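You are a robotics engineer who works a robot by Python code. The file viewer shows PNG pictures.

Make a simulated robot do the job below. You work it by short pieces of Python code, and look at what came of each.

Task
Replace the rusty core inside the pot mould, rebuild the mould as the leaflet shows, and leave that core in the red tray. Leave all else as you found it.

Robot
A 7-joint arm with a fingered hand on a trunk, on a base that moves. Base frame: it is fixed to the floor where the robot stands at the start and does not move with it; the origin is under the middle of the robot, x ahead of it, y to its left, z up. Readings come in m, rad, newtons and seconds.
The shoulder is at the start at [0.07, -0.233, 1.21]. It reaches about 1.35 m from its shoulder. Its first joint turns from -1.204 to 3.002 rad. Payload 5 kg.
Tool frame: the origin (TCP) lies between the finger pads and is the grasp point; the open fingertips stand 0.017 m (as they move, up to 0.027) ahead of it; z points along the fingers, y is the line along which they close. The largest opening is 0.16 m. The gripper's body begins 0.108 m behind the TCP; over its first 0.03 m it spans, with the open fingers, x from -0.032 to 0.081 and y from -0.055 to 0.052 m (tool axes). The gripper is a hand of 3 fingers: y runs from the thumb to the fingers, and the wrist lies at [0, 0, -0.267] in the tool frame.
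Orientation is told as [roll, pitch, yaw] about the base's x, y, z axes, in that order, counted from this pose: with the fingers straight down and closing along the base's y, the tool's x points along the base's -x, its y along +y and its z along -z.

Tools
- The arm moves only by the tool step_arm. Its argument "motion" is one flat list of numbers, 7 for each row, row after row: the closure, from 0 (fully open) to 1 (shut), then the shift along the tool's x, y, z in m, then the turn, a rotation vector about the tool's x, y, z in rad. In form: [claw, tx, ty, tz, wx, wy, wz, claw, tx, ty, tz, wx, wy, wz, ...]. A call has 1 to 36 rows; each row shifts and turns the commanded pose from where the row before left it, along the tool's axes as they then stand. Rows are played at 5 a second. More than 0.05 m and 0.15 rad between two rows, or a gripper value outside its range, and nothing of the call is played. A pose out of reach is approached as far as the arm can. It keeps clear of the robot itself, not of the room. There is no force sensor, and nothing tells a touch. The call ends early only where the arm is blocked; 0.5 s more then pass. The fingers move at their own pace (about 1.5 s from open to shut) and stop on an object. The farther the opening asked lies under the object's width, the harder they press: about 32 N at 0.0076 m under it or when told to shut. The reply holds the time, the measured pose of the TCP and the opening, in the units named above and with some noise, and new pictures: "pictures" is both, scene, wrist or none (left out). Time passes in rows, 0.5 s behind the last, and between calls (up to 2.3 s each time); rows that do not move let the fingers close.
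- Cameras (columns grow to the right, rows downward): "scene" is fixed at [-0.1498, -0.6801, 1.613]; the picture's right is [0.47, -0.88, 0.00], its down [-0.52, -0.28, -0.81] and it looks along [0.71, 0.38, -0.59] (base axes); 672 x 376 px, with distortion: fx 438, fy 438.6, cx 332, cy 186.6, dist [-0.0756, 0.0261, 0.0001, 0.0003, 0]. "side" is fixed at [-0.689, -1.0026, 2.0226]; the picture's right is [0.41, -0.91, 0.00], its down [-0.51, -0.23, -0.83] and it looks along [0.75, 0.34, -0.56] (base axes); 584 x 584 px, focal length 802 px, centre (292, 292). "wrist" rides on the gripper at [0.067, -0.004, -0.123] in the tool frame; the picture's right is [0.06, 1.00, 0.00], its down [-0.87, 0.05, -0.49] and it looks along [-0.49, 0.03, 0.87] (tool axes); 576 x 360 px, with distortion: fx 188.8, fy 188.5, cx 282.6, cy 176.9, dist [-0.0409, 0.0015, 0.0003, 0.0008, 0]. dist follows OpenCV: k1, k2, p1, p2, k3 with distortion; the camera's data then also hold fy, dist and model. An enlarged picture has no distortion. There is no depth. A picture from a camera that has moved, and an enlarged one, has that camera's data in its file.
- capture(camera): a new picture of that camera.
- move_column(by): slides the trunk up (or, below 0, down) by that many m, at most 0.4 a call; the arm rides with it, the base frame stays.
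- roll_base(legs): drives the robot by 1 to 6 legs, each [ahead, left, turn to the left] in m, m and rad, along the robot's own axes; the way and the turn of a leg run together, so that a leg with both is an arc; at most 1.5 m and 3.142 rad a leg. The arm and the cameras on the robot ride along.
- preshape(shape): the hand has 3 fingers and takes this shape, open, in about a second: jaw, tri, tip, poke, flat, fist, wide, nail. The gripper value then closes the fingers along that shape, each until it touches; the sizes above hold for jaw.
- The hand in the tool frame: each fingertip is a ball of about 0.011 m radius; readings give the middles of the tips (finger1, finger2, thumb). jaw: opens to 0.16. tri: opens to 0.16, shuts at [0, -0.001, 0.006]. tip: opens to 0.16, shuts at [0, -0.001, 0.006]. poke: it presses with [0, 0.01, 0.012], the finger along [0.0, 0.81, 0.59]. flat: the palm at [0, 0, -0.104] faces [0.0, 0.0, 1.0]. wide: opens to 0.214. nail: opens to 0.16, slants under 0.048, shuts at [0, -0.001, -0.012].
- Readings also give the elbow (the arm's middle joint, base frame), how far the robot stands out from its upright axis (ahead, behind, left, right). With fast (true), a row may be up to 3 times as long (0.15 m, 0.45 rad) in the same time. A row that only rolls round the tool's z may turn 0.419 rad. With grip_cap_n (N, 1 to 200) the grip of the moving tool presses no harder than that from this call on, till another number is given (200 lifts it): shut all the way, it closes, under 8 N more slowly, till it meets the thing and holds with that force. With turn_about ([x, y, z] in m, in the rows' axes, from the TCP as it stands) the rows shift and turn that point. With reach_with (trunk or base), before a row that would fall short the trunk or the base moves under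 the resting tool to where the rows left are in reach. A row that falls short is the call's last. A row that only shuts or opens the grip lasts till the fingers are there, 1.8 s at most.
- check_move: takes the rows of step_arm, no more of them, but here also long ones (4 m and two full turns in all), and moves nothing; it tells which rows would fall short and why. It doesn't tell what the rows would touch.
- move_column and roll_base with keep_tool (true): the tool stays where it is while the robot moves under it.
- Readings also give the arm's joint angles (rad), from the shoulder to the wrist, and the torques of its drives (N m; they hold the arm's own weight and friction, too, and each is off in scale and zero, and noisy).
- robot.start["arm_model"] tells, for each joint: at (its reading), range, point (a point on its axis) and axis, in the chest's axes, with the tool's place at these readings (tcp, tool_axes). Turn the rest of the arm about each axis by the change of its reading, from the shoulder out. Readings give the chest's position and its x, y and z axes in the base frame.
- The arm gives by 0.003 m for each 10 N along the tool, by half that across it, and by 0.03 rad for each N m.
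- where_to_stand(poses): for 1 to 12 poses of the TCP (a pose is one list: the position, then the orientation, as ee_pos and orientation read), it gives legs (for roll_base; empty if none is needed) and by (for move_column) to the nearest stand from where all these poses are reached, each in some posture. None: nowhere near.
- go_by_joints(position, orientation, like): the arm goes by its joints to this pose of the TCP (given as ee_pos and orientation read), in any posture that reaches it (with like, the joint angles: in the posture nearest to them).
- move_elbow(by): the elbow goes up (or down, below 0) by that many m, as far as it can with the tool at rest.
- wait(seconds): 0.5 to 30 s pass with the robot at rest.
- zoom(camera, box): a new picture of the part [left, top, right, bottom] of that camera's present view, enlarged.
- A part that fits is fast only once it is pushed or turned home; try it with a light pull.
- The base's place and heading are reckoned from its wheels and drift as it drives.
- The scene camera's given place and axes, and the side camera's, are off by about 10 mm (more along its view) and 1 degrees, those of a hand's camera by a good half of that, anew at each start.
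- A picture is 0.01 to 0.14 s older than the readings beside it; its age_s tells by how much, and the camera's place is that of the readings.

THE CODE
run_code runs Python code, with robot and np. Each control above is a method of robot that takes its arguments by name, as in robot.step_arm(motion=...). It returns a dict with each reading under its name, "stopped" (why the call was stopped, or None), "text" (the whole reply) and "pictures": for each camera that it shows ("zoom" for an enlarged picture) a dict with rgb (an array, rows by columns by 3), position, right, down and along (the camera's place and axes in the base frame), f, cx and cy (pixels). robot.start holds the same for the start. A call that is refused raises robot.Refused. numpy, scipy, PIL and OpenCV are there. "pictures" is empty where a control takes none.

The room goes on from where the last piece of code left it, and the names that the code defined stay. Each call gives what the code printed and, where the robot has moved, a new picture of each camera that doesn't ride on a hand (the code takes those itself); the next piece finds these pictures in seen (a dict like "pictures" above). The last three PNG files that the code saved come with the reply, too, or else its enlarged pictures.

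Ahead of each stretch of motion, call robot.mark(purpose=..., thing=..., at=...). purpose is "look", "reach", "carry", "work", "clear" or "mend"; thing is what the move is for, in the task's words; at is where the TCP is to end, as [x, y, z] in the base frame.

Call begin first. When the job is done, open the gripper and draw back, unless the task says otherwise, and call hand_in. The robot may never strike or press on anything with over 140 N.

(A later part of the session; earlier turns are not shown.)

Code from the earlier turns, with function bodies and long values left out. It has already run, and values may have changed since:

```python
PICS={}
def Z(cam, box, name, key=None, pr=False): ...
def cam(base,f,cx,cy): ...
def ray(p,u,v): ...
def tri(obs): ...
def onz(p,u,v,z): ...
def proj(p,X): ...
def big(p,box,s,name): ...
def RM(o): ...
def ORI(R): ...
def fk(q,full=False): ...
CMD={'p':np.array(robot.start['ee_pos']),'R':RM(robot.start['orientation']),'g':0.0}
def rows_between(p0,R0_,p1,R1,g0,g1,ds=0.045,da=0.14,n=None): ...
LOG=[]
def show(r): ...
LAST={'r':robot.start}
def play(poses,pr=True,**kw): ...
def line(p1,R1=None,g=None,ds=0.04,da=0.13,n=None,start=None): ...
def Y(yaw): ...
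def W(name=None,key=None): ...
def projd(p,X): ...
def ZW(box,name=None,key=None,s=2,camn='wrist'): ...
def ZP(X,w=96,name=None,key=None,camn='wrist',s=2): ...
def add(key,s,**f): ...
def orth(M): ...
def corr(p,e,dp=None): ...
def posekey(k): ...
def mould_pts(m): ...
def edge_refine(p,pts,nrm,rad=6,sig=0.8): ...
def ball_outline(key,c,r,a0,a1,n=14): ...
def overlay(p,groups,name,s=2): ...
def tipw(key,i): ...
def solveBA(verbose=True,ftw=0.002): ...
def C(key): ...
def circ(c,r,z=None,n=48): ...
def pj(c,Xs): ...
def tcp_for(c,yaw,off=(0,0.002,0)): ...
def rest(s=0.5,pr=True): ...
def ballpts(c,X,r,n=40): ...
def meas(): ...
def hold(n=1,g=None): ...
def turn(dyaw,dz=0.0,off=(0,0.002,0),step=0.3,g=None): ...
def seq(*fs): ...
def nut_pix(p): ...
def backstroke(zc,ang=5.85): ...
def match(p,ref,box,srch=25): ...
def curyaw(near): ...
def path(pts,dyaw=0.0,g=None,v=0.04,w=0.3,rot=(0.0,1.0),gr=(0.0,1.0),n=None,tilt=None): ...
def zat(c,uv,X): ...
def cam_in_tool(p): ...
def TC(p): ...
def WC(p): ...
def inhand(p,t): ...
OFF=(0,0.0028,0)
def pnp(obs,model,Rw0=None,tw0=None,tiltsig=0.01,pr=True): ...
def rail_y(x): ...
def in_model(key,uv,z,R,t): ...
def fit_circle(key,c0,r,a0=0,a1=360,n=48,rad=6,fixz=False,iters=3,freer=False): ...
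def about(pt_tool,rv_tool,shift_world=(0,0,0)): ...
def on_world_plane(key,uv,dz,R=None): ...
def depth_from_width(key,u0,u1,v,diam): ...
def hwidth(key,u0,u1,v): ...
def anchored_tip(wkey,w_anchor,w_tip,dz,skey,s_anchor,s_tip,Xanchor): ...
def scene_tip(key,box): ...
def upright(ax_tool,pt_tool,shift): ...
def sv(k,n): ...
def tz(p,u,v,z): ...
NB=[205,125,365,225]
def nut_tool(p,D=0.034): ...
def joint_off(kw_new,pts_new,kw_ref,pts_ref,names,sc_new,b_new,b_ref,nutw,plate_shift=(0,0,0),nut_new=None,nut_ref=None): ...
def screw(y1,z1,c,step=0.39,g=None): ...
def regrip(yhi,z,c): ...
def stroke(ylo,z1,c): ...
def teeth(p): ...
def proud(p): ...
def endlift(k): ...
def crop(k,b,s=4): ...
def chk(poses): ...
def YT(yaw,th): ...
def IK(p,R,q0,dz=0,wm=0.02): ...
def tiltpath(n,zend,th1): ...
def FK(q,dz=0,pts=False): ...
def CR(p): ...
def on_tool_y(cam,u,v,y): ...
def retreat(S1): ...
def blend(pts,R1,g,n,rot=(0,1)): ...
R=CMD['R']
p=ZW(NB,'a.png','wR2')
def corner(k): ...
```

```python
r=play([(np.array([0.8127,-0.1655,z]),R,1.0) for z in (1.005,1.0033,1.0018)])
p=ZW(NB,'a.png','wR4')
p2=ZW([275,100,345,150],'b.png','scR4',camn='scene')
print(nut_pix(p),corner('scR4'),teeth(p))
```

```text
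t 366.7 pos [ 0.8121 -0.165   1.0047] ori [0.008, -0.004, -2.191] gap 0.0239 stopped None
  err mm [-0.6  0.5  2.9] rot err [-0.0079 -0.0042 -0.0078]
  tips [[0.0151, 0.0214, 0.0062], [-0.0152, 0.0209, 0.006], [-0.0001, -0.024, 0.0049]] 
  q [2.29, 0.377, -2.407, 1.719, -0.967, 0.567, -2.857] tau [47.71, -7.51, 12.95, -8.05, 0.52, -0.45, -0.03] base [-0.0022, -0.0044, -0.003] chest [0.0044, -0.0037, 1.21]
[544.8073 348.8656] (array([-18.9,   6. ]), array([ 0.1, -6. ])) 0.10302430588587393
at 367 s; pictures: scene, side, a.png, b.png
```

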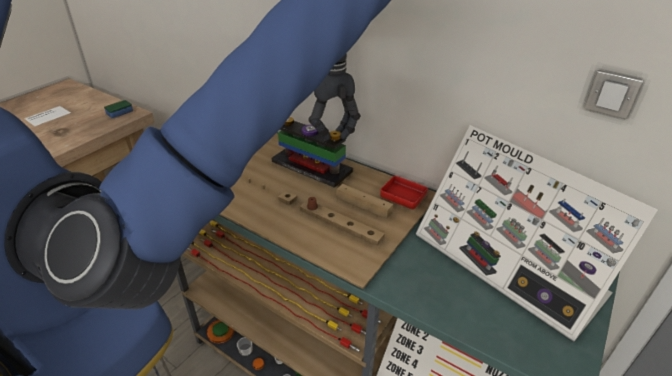

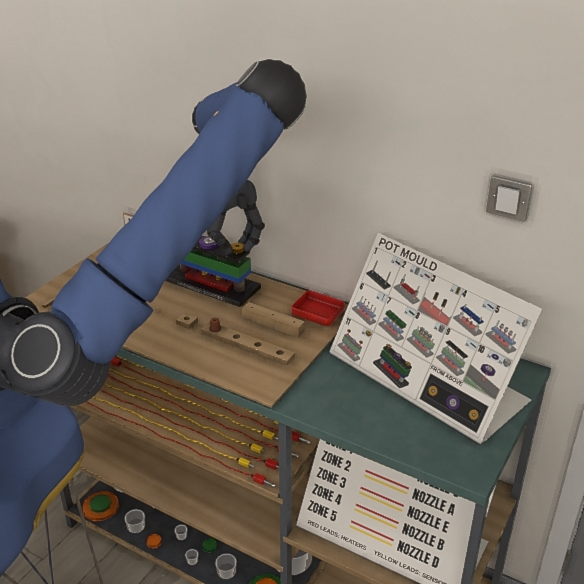

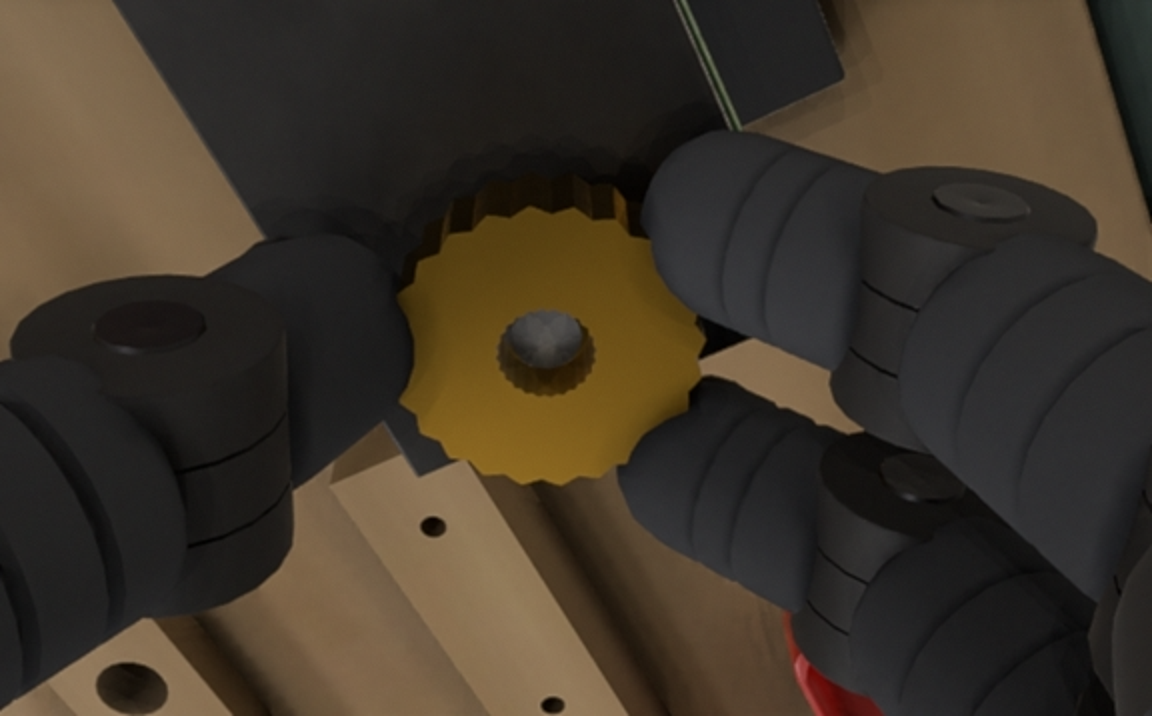

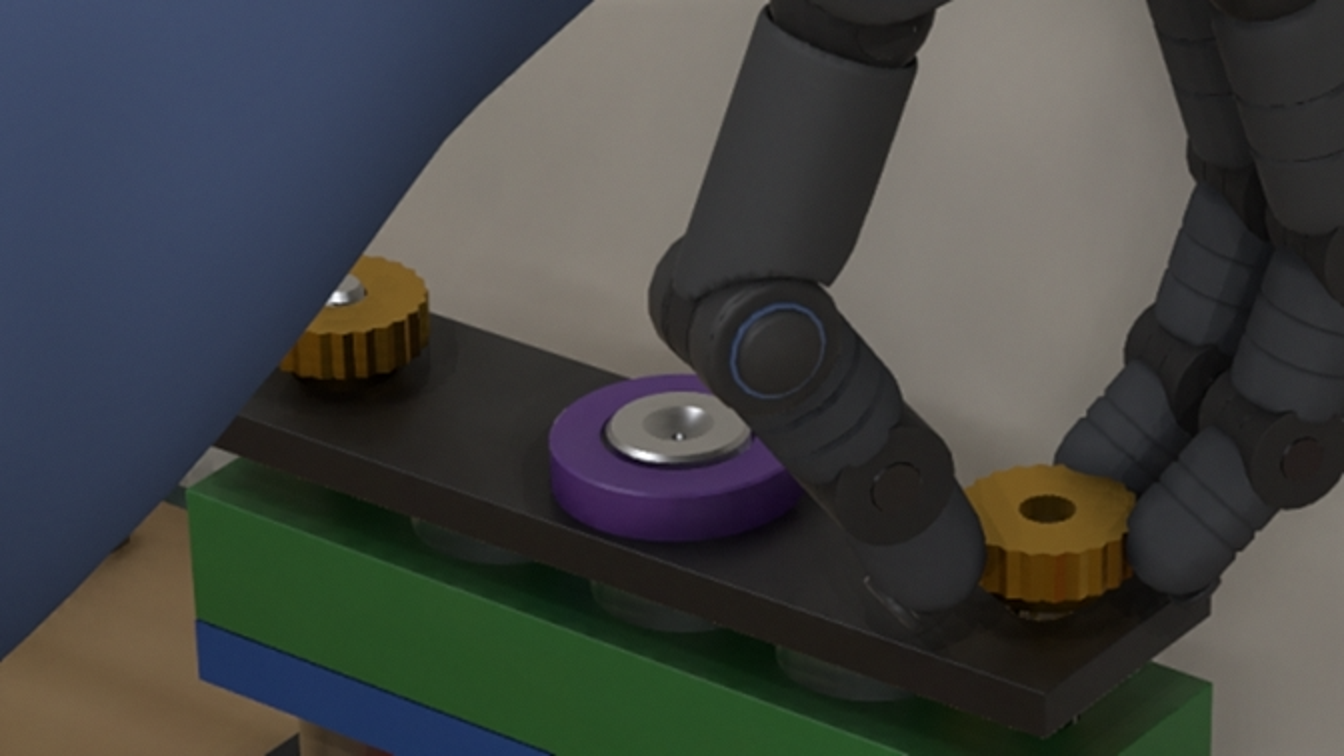

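```python
pt=tz(p,546,351,0.0012);print(pt)
st=p['state'];print(np.array(st['ee_pos'])+RM(st['orientation'])@pt, CMD['p']+CMD['R']@pt, OFF)
# earlier work on this nut's axis and the left nut, from the log
for c,rr in LOG[-75:]:
    Rr=RM(rr['orientation']);print(rr['time'],np.round(c['p'],4),np.round(np.array(rr['ee_pos'])-c['p'],4),round(rr['orientation'][2],2),c['g'],rr['finger_gap'],rr['joint torques'][0],rr['joint torques'][6])
```

```text
[0.0007 0.0013 0.0012]
[ 0.8136 -0.1652  1.0035] [ 0.8142 -0.1657  1.0006] (0, 0.0028, 0)
218.5 [ 0.8233 -0.0811  0.9815] [-0.0019 -0.0002  0.0025] 1.47 1.0 0.0502 54.57 -0.16
219.2 [ 0.8233 -0.0811  0.983 ] [-0.0019 -0.0003  0.0005] 1.47 0.53 0.0562 55.75 -0.11
222.0 [0.6675 0.0357 0.905 ] [-0.0001  0.0022 -0.0017] 1.47 0.66 0.0545 51.69 0.02
222.5 [0.6675 0.0357 0.905 ] [-0.0002  0.0023 -0.0013] 1.47 0.66 0.0545 51.12 -0.01
225.2 [0.6673 0.0354 0.8797] [0.0002 0.0018 0.0001] 1.47 1.0 0.0252 51.52 -0.11
225.7 [0.6673 0.0354 0.8797] [0.0002 0.0017 0.0001] 1.47 1.0 0.0249 50.95 -0.16
229.4 [0.8294 0.0041 1.025 ] [-0.0008  0.0008  0.0008] -1.84 1.0 0.0249 53.48 -0.17
230.0 [0.8294 0.0041 1.025 ] [-0.0009  0.0011  0.001 ] -1.84 1.0 0.0249 53.85 -0.15
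231.3 [0.8294 0.0036 1.013 ] [ 0.     -0.0001 -0.0001] -1.83 1.0 0.0249 54.4 -0.19
231.8 [0.8294 0.0036 1.013 ] [-0.0001 -0.0001  0.0001] -1.83 1.0 0.0249 53.85 -0.22
232.9 [0.8294 0.0036 1.003 ] [0.0001 0.0001 0.0032] -1.83 1.0 0.0241 49.38 -0.27
233.4 [0.8294 0.0036 1.003 ] [0.0001 0.0001 0.0032] -1.83 1.0 0.0241 48.8 -0.21
237.1 [0.8292 0.0021 1.0025] [-0.0002 -0.0003  0.0029] -1.4 1.0 0.024 54.3 -0.2
237.6 [0.8292 0.0021 1.0025] [-0.0002 -0.0002  0.0029] -1.41 1.0 0.024 54.67 -0.04
241.6 [0.8293 0.0033 1.0042] [-0.0003  0.0014  0.0013] -1.84 0.73 0.0434 52.35 -0.14
246.2 [0.8292 0.0021 1.0024] [-0.0009  0.0009  0.0025] -1.41 1.0 0.0247 59.46 -0.17
251.0 [0.8293 0.0033 1.0026] [0.     0.0012 0.0021] -1.83 0.73 0.0442 52.33 -0.17
255.4 [0.8292 0.0021 1.0008] [-0.0002 -0.0003  0.0029] -1.41 1.0 0.0257 56.54 -0.1
260.2 [0.8293 0.0033 1.0012] [-0.0002  0.0007  0.002 ] -1.83 0.73 0.0424 51.42 0.06
264.9 [0.8292 0.0021 0.9994] [-0.0009 -0.      0.0008] -1.41 1.0 0.0249 59.21 -0.15
268.4 [0.8348 0.0027 0.9998] [0.0016 0.0001 0.0014] 1.6 0.73 0.043 55.37 0.01
269.8 [0.8348 0.0027 0.9998] [0.     0.0003 0.0026] 1.6 1.0 0.0248 55.83 -0.23
271.3 [ 0.8326 -0.0001  0.9993] [-0.0012  0.0017  0.0022] 0.19 1.0 0.0242 58.04 -0.14
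272.3 [ 0.8313 -0.0001  0.9992] [-0.0002  0.0022  0.0016] -0.26 1.0 0.0244 58.64 -0.21
273.3 [0.8304 0.0003 0.9991] [0.0003 0.0009 0.0015] -0.62 1.0 0.0243 58.15 -0.18
274.3 [0.8297 0.001  0.999 ] [0.0006 0.0007 0.0016] -0.97 1.0 0.0243 58.82 -0.08
275.2 [0.8293 0.0019 0.9989] [-0.0002  0.0012  0.002 ] -1.33 1.0 0.0243 57.96 -0.05
276.4 [0.8292 0.0029 0.9988] [ 0.0008 -0.0004  0.0027] -1.7 1.0 0.0243 57.08 -0.05
280.3 [0.8294 0.0037 1.0008] [ 0.0009 -0.0001  0.0031] -1.98 0.73 0.0435 52.87 0.01
283.0 [0.8327 0.0053 0.9995] [-0.001   0.0005  0.0026] 2.9 1.0 0.0259 57.8 0.0
284.1 [0.8316 0.0054 0.9996] [-0.0009  0.0002  0.0031] -2.99 1.0 0.025 55.66 -0.2
284.8 [0.8316 0.0054 1.0006] [-0.0006  0.0009  0.0026] -2.99 0.7 0.0292 56.99 -0.14
287.4 [ 0.6612 -0.0203  0.905 ] [ 0.0006 -0.0016  0.0022] 1.46 0.66 0.0546 49.71 -0.22
287.9 [ 0.6612 -0.0203  0.905 ] [ 0.0009 -0.0012  0.0022] 1.46 0.66 0.0546 51.16 -0.09
290.3 [ 0.6615 -0.0191  0.8785] [-0.001  -0.0011  0.0023] 1.46 1.0 0.0265 51.64 -0.26
290.8 [ 0.6615 -0.0191  0.8785] [-0.0011 -0.0011  0.0025] 1.46 1.0 0.0265 51.06 -0.19
294.0 [ 0.8124 -0.1645  1.025 ] [-0.0007  0.0003  0.0036] -2.19 1.0 0.0001 52.04 -0.05
294.6 [ 0.8124 -0.1645  1.025 ] [-0.0008  0.0005  0.0036] -2.19 1.0 0.0001 51.11 -0.23
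296.2 [0.7185 0.     1.045 ] [-0.0001  0.0012  0.0057] -2.39 0.5 0.0728 47.79 0.03
304.6 [0.7183 0.     0.905 ] [ 0.0007  0.0009 -0.0011] -2.39 0.71 0.0493 43.27 -0.15
305.1 [0.7183 0.     0.905 ] [ 0.0006  0.0011 -0.001 ] -2.39 0.71 0.0473 43.91 -0.18
306.4 [ 0.7169 -0.001   0.868 ] [ 0.0002  0.0007 -0.0014] -2.58 0.71 0.0475 44.67 -0.19
306.9 [ 0.7169 -0.001   0.868 ] [ 0.0001  0.0007 -0.0016] -2.58 0.71 0.0475 45.48 -0.17
308.2 [ 0.7178 -0.0005  0.861 ] [ 0.     -0.0001 -0.001 ] -2.58 0.73 0.0425 45.81 -0.18
309.9 [ 0.7178 -0.0005  0.8582] [ 0.0004 -0.     -0.0004] -2.58 1.0 0.0249 45.25 -0.09
311.9 [ 0.7178 -0.0005  0.854 ] [-0.0001 -0.      0.0027] -2.58 0.79 0.0342 40.07 -0.26
312.7 [ 0.7178 -0.0005  0.8552] [ 0.0017 -0.0002  0.0008] -2.59 1.0 0.0325 41.7 -0.17
313.8 [ 0.7178 -0.0005  0.8742] [ 0.0002  0.0011 -0.0015] -2.59 1.0 0.0258 45.09 -0.32
316.6 [ 0.7176 -0.0009  0.8566] [-0.0002 -0.0003  0.0008] -2.59 0.78 0.0361 41.95 -0.25
317.7 [ 0.7176 -0.0009  0.8566] [-0.0002 -0.0004  0.0003] -2.59 1.0 0.0255 42.77 -0.14
318.8 [ 0.7176 -0.0009  0.8726] [ 0.0005 -0.0002 -0.001 ] -2.59 1.0 0.0237 45.72 -0.22
322.5 [0.743  0.0544 0.896 ] [ 0.     -0.0004  0.0002] 3.05 1.0 0.0238 35.64 -0.2
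323.9 [0.758  0.0535 0.882 ] [ 0.0013  0.0006 -0.0023] -2.79 1.0 0.0238 35.64 -0.19
325.8 [0.6776 0.0728 0.93  ] [-0.0001 -0.0012  0.    ] -2.96 0.69 0.0489 28.64 -0.22
326.3 [0.6776 0.0728 0.93  ] [ 0.0004 -0.0012 -0.0003] -2.96 0.69 0.0489 28.67 -0.21
330.2 [0.719  0.0671 0.868 ] [ 0.0011  0.0005 -0.0001] -3.09 0.72 0.0433 46.23 -0.16
331.4 [0.7185 0.0656 0.8562] [0.0003 0.0001 0.0014] -3.09 0.76 0.04 44.26 -0.25
332.7 [0.7185 0.0656 0.8562] [ 0.0017 -0.0002  0.0012] -3.09 1.0 0.025 43.66 -0.14
336.4 [0.738 0.05  0.888] [ 0.0017 -0.0006 -0.0012] -2.68 1.0 0.021 35.02 -0.2
337.5 [0.7365 0.0502 0.877 ] [ 0.0027 -0.0009  0.0025] -2.68 1.0 0.0217 25.72 -0.11
340.8 [0.7365 0.0502 0.88  ] [ 0.0023 -0.0009 -0.0007] -2.68 0.72 0.0487 34.55 -0.2
343.0 [0.7315 0.0092 0.902 ] [-0.0001 -0.0018 -0.0001] -2.68 0.72 0.0476 32.69 -0.18
343.5 [0.7315 0.0092 0.902 ] [ 0.0003 -0.0019 -0.0006] -2.68 0.72 0.0476 33.9 -0.15
346.6 [0.6919 0.0407 0.945 ] [ 0.0012  0.0005 -0.0005] -2.79 0.5 0.0799 43.88 -0.11
354.7 [0.6959 0.0411 0.884 ] [-0.0001  0.0009  0.0013] -2.78 0.68 0.0529 51.45 -0.19
355.2 [0.6959 0.0411 0.884 ] [0.0003 0.0009 0.0009] -2.78 0.68 0.0502 52.48 -0.1
356.2 [0.6958 0.0408 0.8764] [0.     0.0006 0.0014] -2.78 0.73 0.0441 52.45 -0.16
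357.8 [0.6958 0.0408 0.8764] [0.0001 0.0006 0.0013] -2.78 1.0 0.0258 52.86 -0.07
358.8 [0.6958 0.0408 0.8964] [ 0.001  -0.0009  0.0025] -2.78 1.0 0.0253 51.36 -0.25
359.3 [0.6958 0.0408 0.8964] [ 0.0013 -0.0008  0.0022] -2.78 1.0 0.0253 53.5 -0.11
362.9 [ 0.8125 -0.1652  1.024 ] [-0.0009  0.001   0.0018] -2.19 1.0 0.0243 50.85 -0.16
363.5 [ 0.8125 -0.1652  1.024 ] [-0.0011  0.001   0.0013] -2.19 1.0 0.024 51.82 0.01
364.8 [ 0.8125 -0.1657  1.013 ] [-0.0013 -0.0009  0.002 ] -2.19 1.0 0.024 51.98 -0.21
365.9 [ 0.8125 -0.1655  1.007 ] [-0.0012  0.0001  0.0017] -2.19 1.0 0.024 51.88 -0.1
366.7 [ 0.8127 -0.1655  1.0018] [-0.0006  0.0005  0.0029] -2.19 1.0 0.0239 47.71 -0.03
at 367 s; pictures: none, as the robot has not moved
```

```python
robot.mark(purpose='work',thing='right brass nut',at=[0.8143,-0.1658,1.0008])
OFF=(0.0006,0.0015,0)
cR=(0.8143,-0.1658)
r=play(screw(-1.7,1.0008,cR))
p=ZW(NB,'a.png','wR5')
p2=ZW([275,100,345,150],'b.png','scR5',camn='scene')
print(nut_pix(p),corner('scR5'),teeth(p))
TURN=5.8
```

```text
t 370.4 pos [ 0.811  -0.1678  1.0041] ori [0.001, -0.007, -1.705] gap 0.0243 stopped None
  err mm [-1.7 -1.6  3.3] rot err [-0.0071 -0.0001 -0.005 ]
  tips [[0.0151, 0.0214, 0.0062], [-0.0147, 0.0208, 0.0056], [-0.0001, -0.024, 0.0049]] 
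  q [2.004, 0.534, -1.918, 1.658, -1.428, 0.347, 2.789] tau [52.06, -8.52, 17.01, -4.15, 0.61, -0.3, -0.13] base [-0.0022, -0.0044, -0.003] chest [0.0048, -0.0042, 1.2094]
[545.4209 349.6757] (array([36,  6]), array([ 0.8, 24. ])) 0.09677277888636426
at 370 s; pictures: scene, side, a.png, b.png
```

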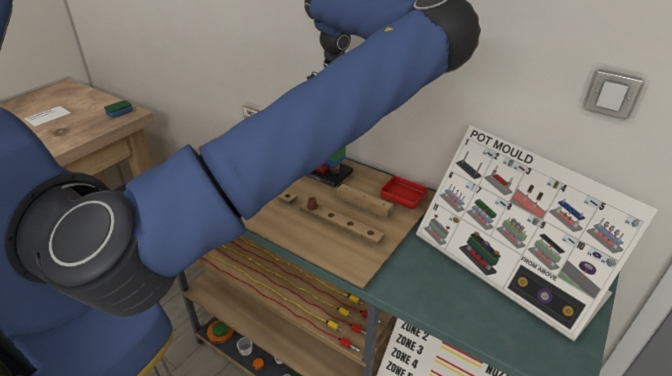

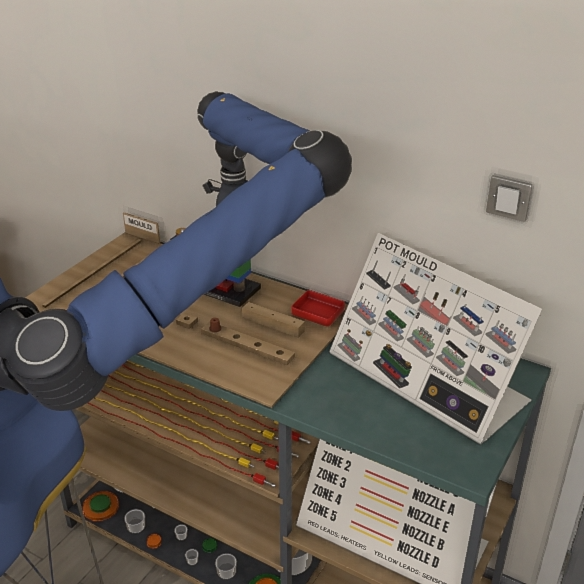

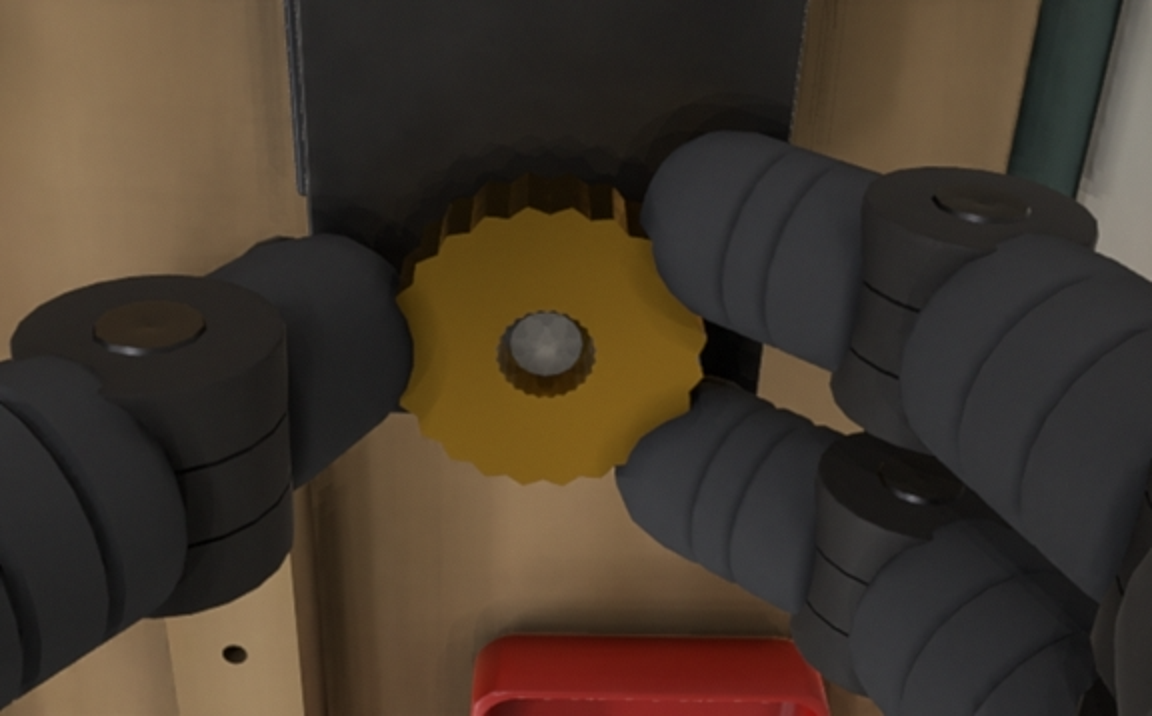

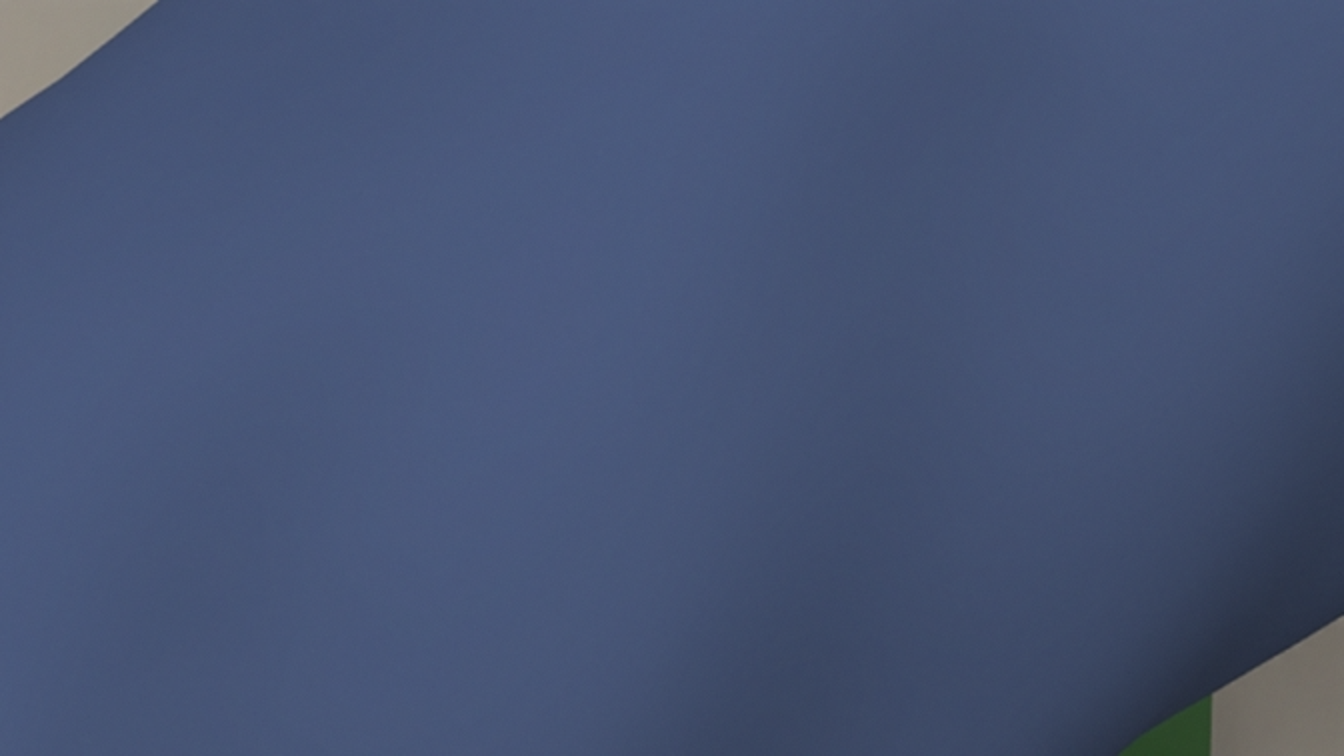

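```python
cR=(0.8138,-0.1660);OFF=(0.0003,0.002,0)
regrip(4.1,1.0018,cR)
show(LAST['r'])
p=ZW(NB,'c.png','wR6a')
p2=ZW([275,100,345,150],'b.png','scR6',camn='scene')
print(nut_pix(p),corner('scR6'))
```

```text
t 375.2 pos [ 0.8105 -0.1651  1.0024] ori [-0.001, -0.003, -2.183] gap 0.0422 stopped None
  err mm [-1.5 -0.   0.6] rot err [-0.0019  0.0025  0.0002]
  tips [[0.0142, 0.0333, 0.006], [-0.0152, 0.0317, 0.0067], [-0.0002, -0.0333, 0.0052]] 
  q [2.363, 0.298, -2.562, 1.742, -0.773, 0.627, -2.784] tau [50.94, -5.97, 11.45, -9.28, -0.24, -0.39, -0.12] base [-0.0022, -0.0044, -0.003] chest [0.006, -0.003, 1.2082]
[563.4487 357.1451] (array([-12. ,   2.4]), array([-2.1, -6.4]))
at 375 s; pictures: scene, side, c.png, b.png
```

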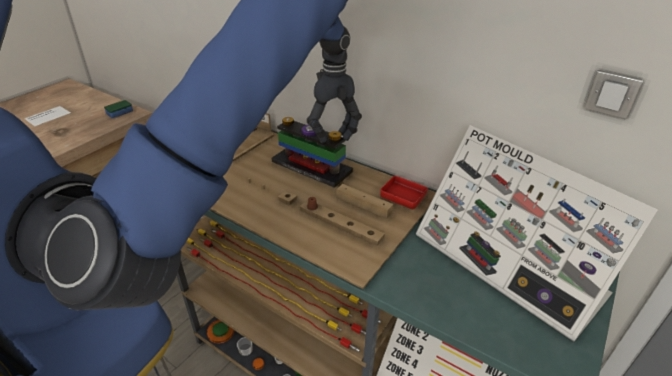

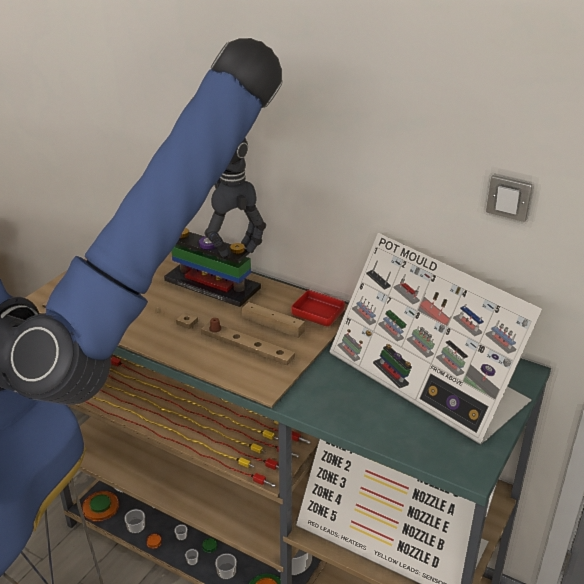

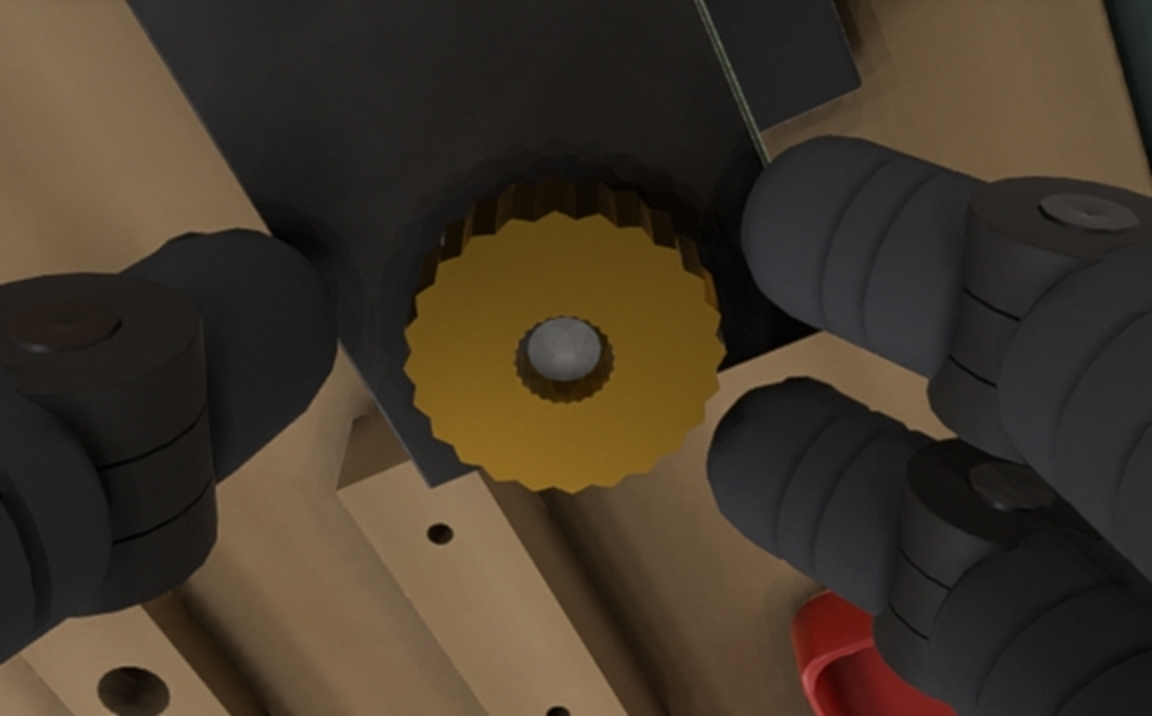

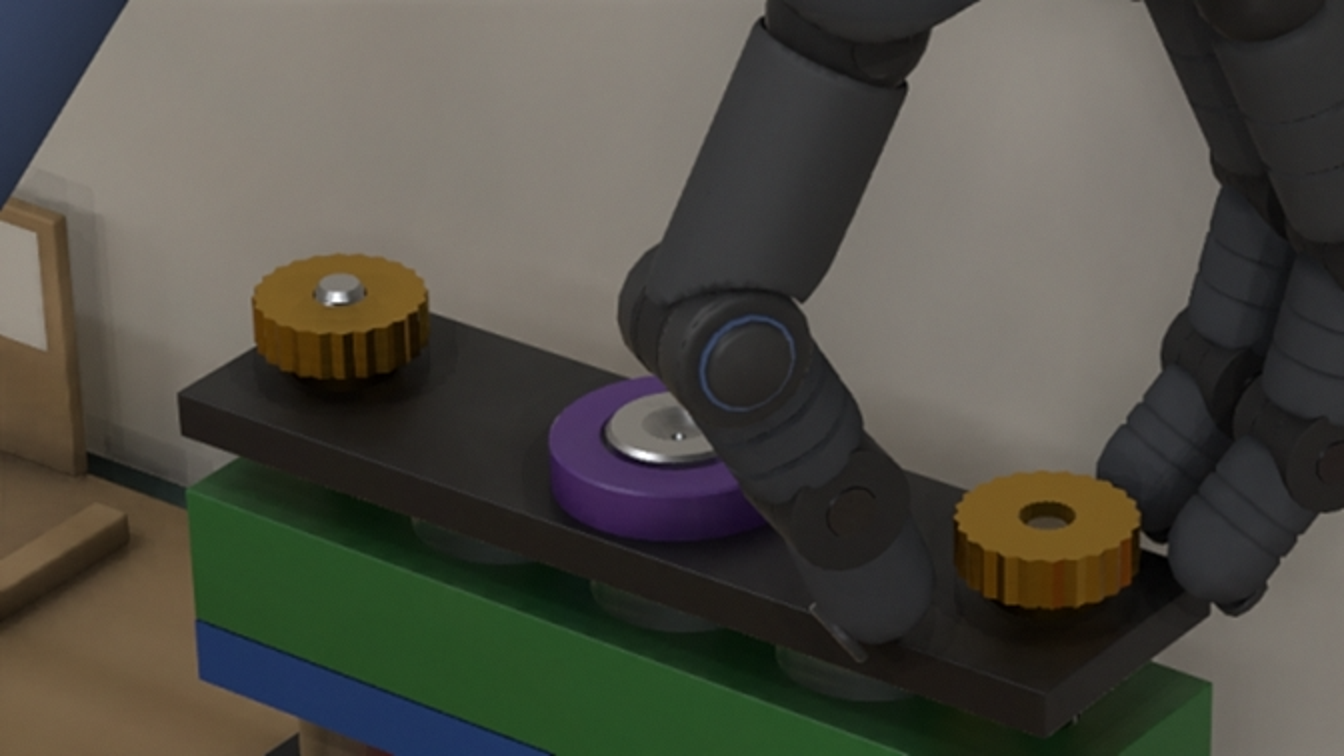

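```python
cR=(0.8141,-0.1659)
r=stroke(-1.7,1.0004,cR);TURN+=5.8
p=ZW(NB,'a.png','wR7');print(nut_pix(p),teeth(p))
regrip(4.1,1.0012,cR)
show(LAST['r'])
p=ZW(NB,'c.png','wR7a')
p2=ZW([275,100,345,150],'b.png','scR7',camn='scene')
print(nut_pix(p),corner('scR7'))
```

```text
t 379.9 pos [ 0.8105 -0.1674  1.0004] ori [0.002, -0.008, -1.709] gap 0.0235 stopped None
  err mm [-1.6 -1.5 -0. ] rot err [-0.0082 -0.0009 -0.009 ]
  tips [[0.0155, 0.0224, 0.0062], [-0.0147, 0.0215, 0.0061], [-0.0002, -0.0232, 0.0051]] 
  q [2.0, 0.536, -1.916, 1.663, -1.429, 0.344, 2.796] tau [55.42, -7.59, 18.77, -4.8, 0.66, -0.31, -0.24] base [-0.0022, -0.0044, -0.003] chest [0.0052, -0.0043, 1.2105]
[550.0423 355.4208] 0.1276957291883641
t 385.6 pos [ 0.8116 -0.1653  1.0026] ori [0.002, -0.006, -2.183] gap 0.0426 stopped None
  err mm [-0.7 -0.3  1.4] rot err [-0.0061  0.0018  0.0002]
  tips [[0.0149, 0.0322, 0.0074], [-0.0154, 0.0316, 0.0068], [-0.0001, -0.0335, 0.005]] 
  q [2.361, 0.297, -2.56, 1.737, -0.777, 0.63, -2.787] tau [50.98, -5.61, 10.82, -8.65, -0.25, -0.26, 0.06] base [-0.0022, -0.0044, -0.003] chest [0.0058, -0.0029, 1.2079]
[547.1782 361.6616] (array([-16.1,   6. ]), array([-0.6, -8.1]))
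at 386 s; pictures: scene, side, a.png, c.png, b.png
```

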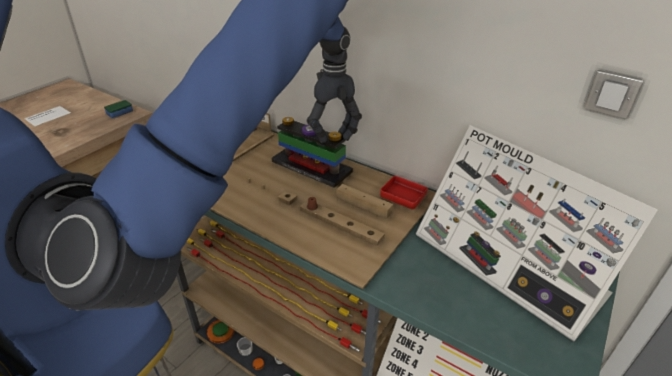

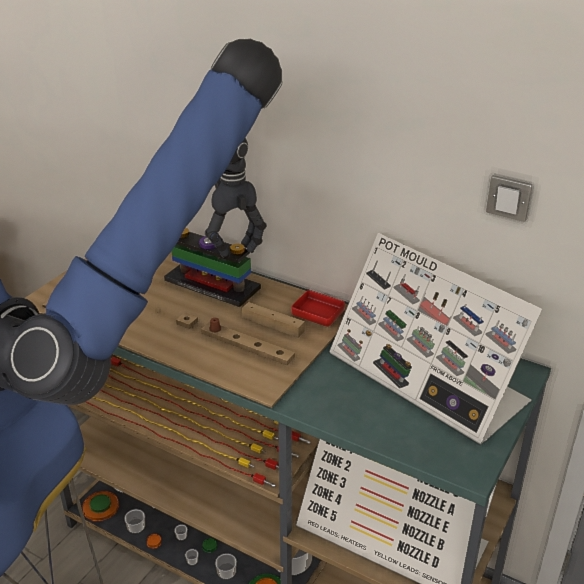

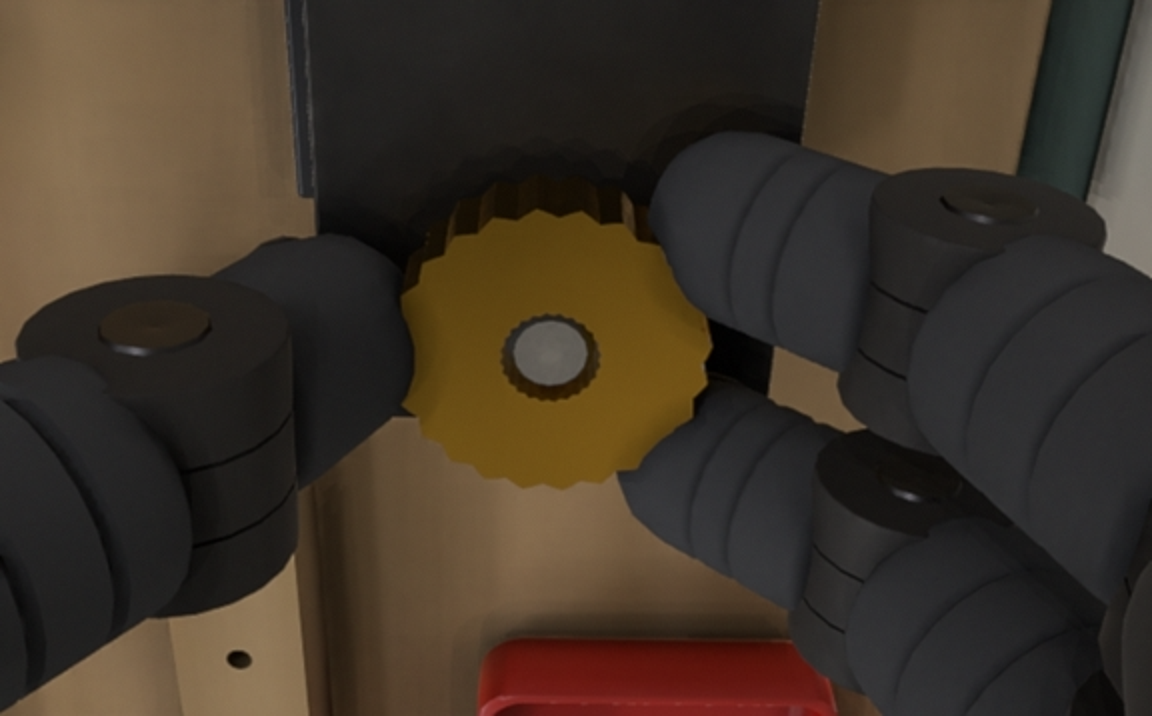

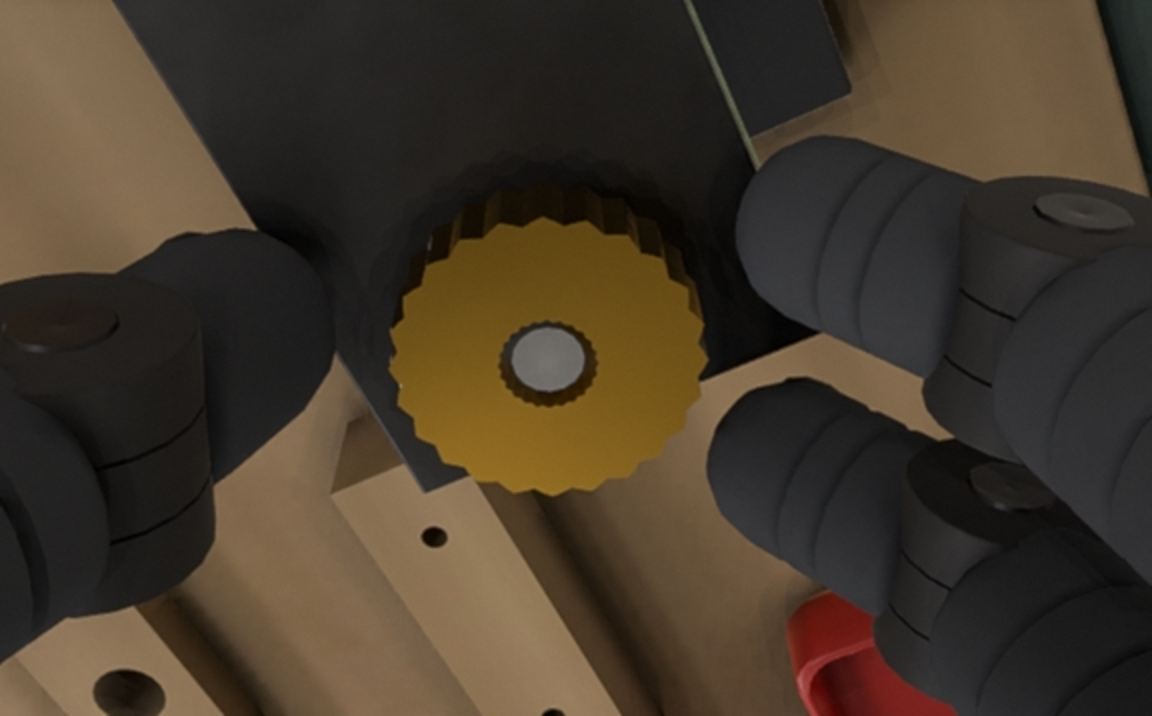

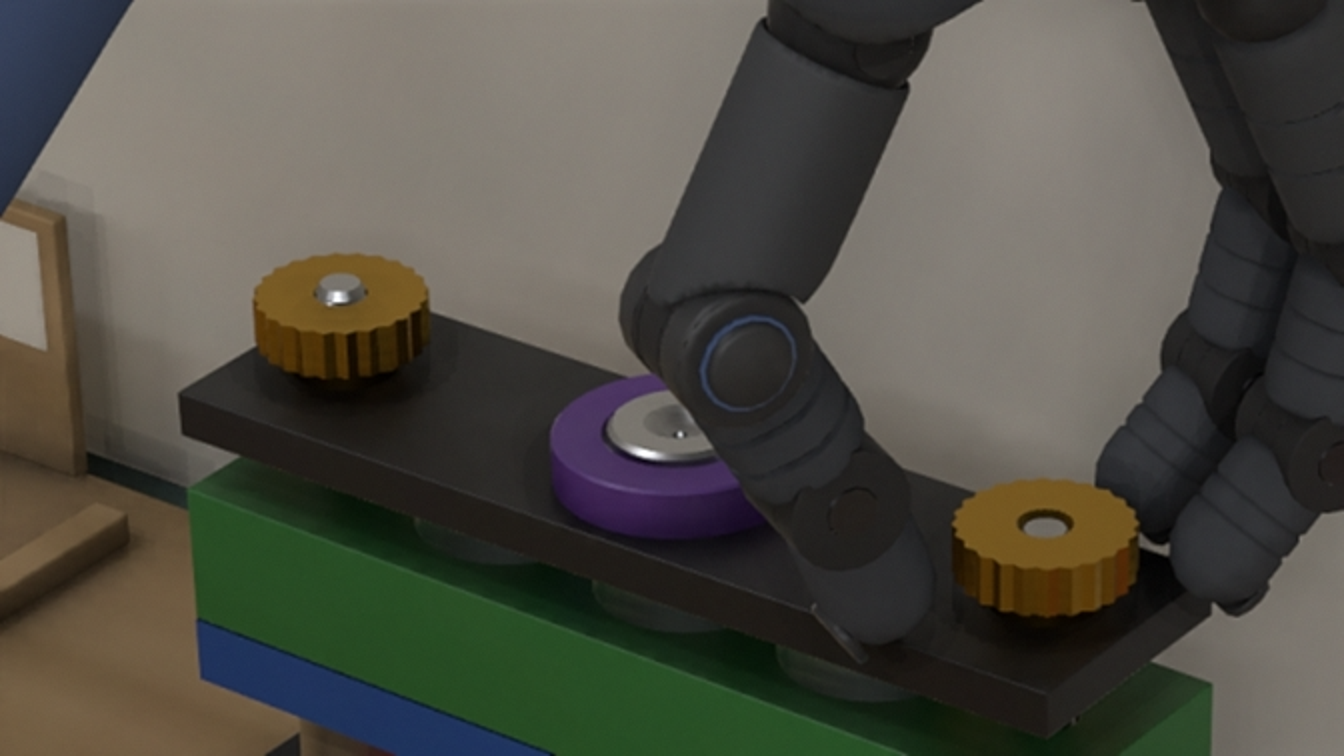

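```python
r=play(seq(lambda:hold(1,1.0),lambda:screw(-1.7,0.9997,cR)),grip_cap_n=20);TURN+=5.8
p=ZW(NB,'a.png','wR8');print(nut_pix(p),teeth(p))
regrip(4.1,1.0004,cR)
show(LAST['r'])
p=ZW(NB,'c.png','wR8a')
p2=ZW([275,100,345,150],'b.png','scR8',camn='scene')
print(nut_pix(p),corner('scR8'))
```

```text
t 390.3 pos [ 0.8133 -0.1662  1.0004] ori [0.003, -0.001, -1.702] gap 0.0237 stopped None
  err mm [ 1.2 -0.3  0.7] rot err [-0.0014 -0.0028 -0.002 ]
  tips [[0.0158, 0.0205, 0.0058], [-0.0149, 0.0226, 0.0061], [0.0003, -0.0242, 0.004]] 
  q [1.995, 0.543, -1.906, 1.665, -1.431, 0.339, 2.789] tau [54.92, -5.62, 17.76, -5.44, -1.14, -0.62, -0.08] base [-0.0022, -0.0044, -0.003] chest [0.0068, -0.004, 1.2098]
[548.1528 359.7507] -0.08048331651476641
t 395.7 pos [ 0.8114 -0.1655  1.0015] ori [-0.003, -0.009, -2.189] gap 0.0431 stopped None
  err mm [-0.9 -0.5  1.1] rot err [-0.0056  0.0076 -0.0058]
  tips [[0.0151, 0.0321, 0.0063], [-0.0153, 0.0324, 0.0064], [0.0001, -0.0325, 0.0052]] 
  q [2.356, 0.298, -2.559, 1.735, -0.778, 0.63, -2.784] tau [50.01, -5.51, 11.23, -9.42, -0.29, -0.22, -0.2] base [-0.0022, -0.0044, -0.003] chest [0.0052, -0.0044, 1.2101]
[551.9454 362.9425] (array([-11.,   6.]), array([-2.3, -7.4]))
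at 396 s; pictures: scene, side, a.png, c.png, b.png
```

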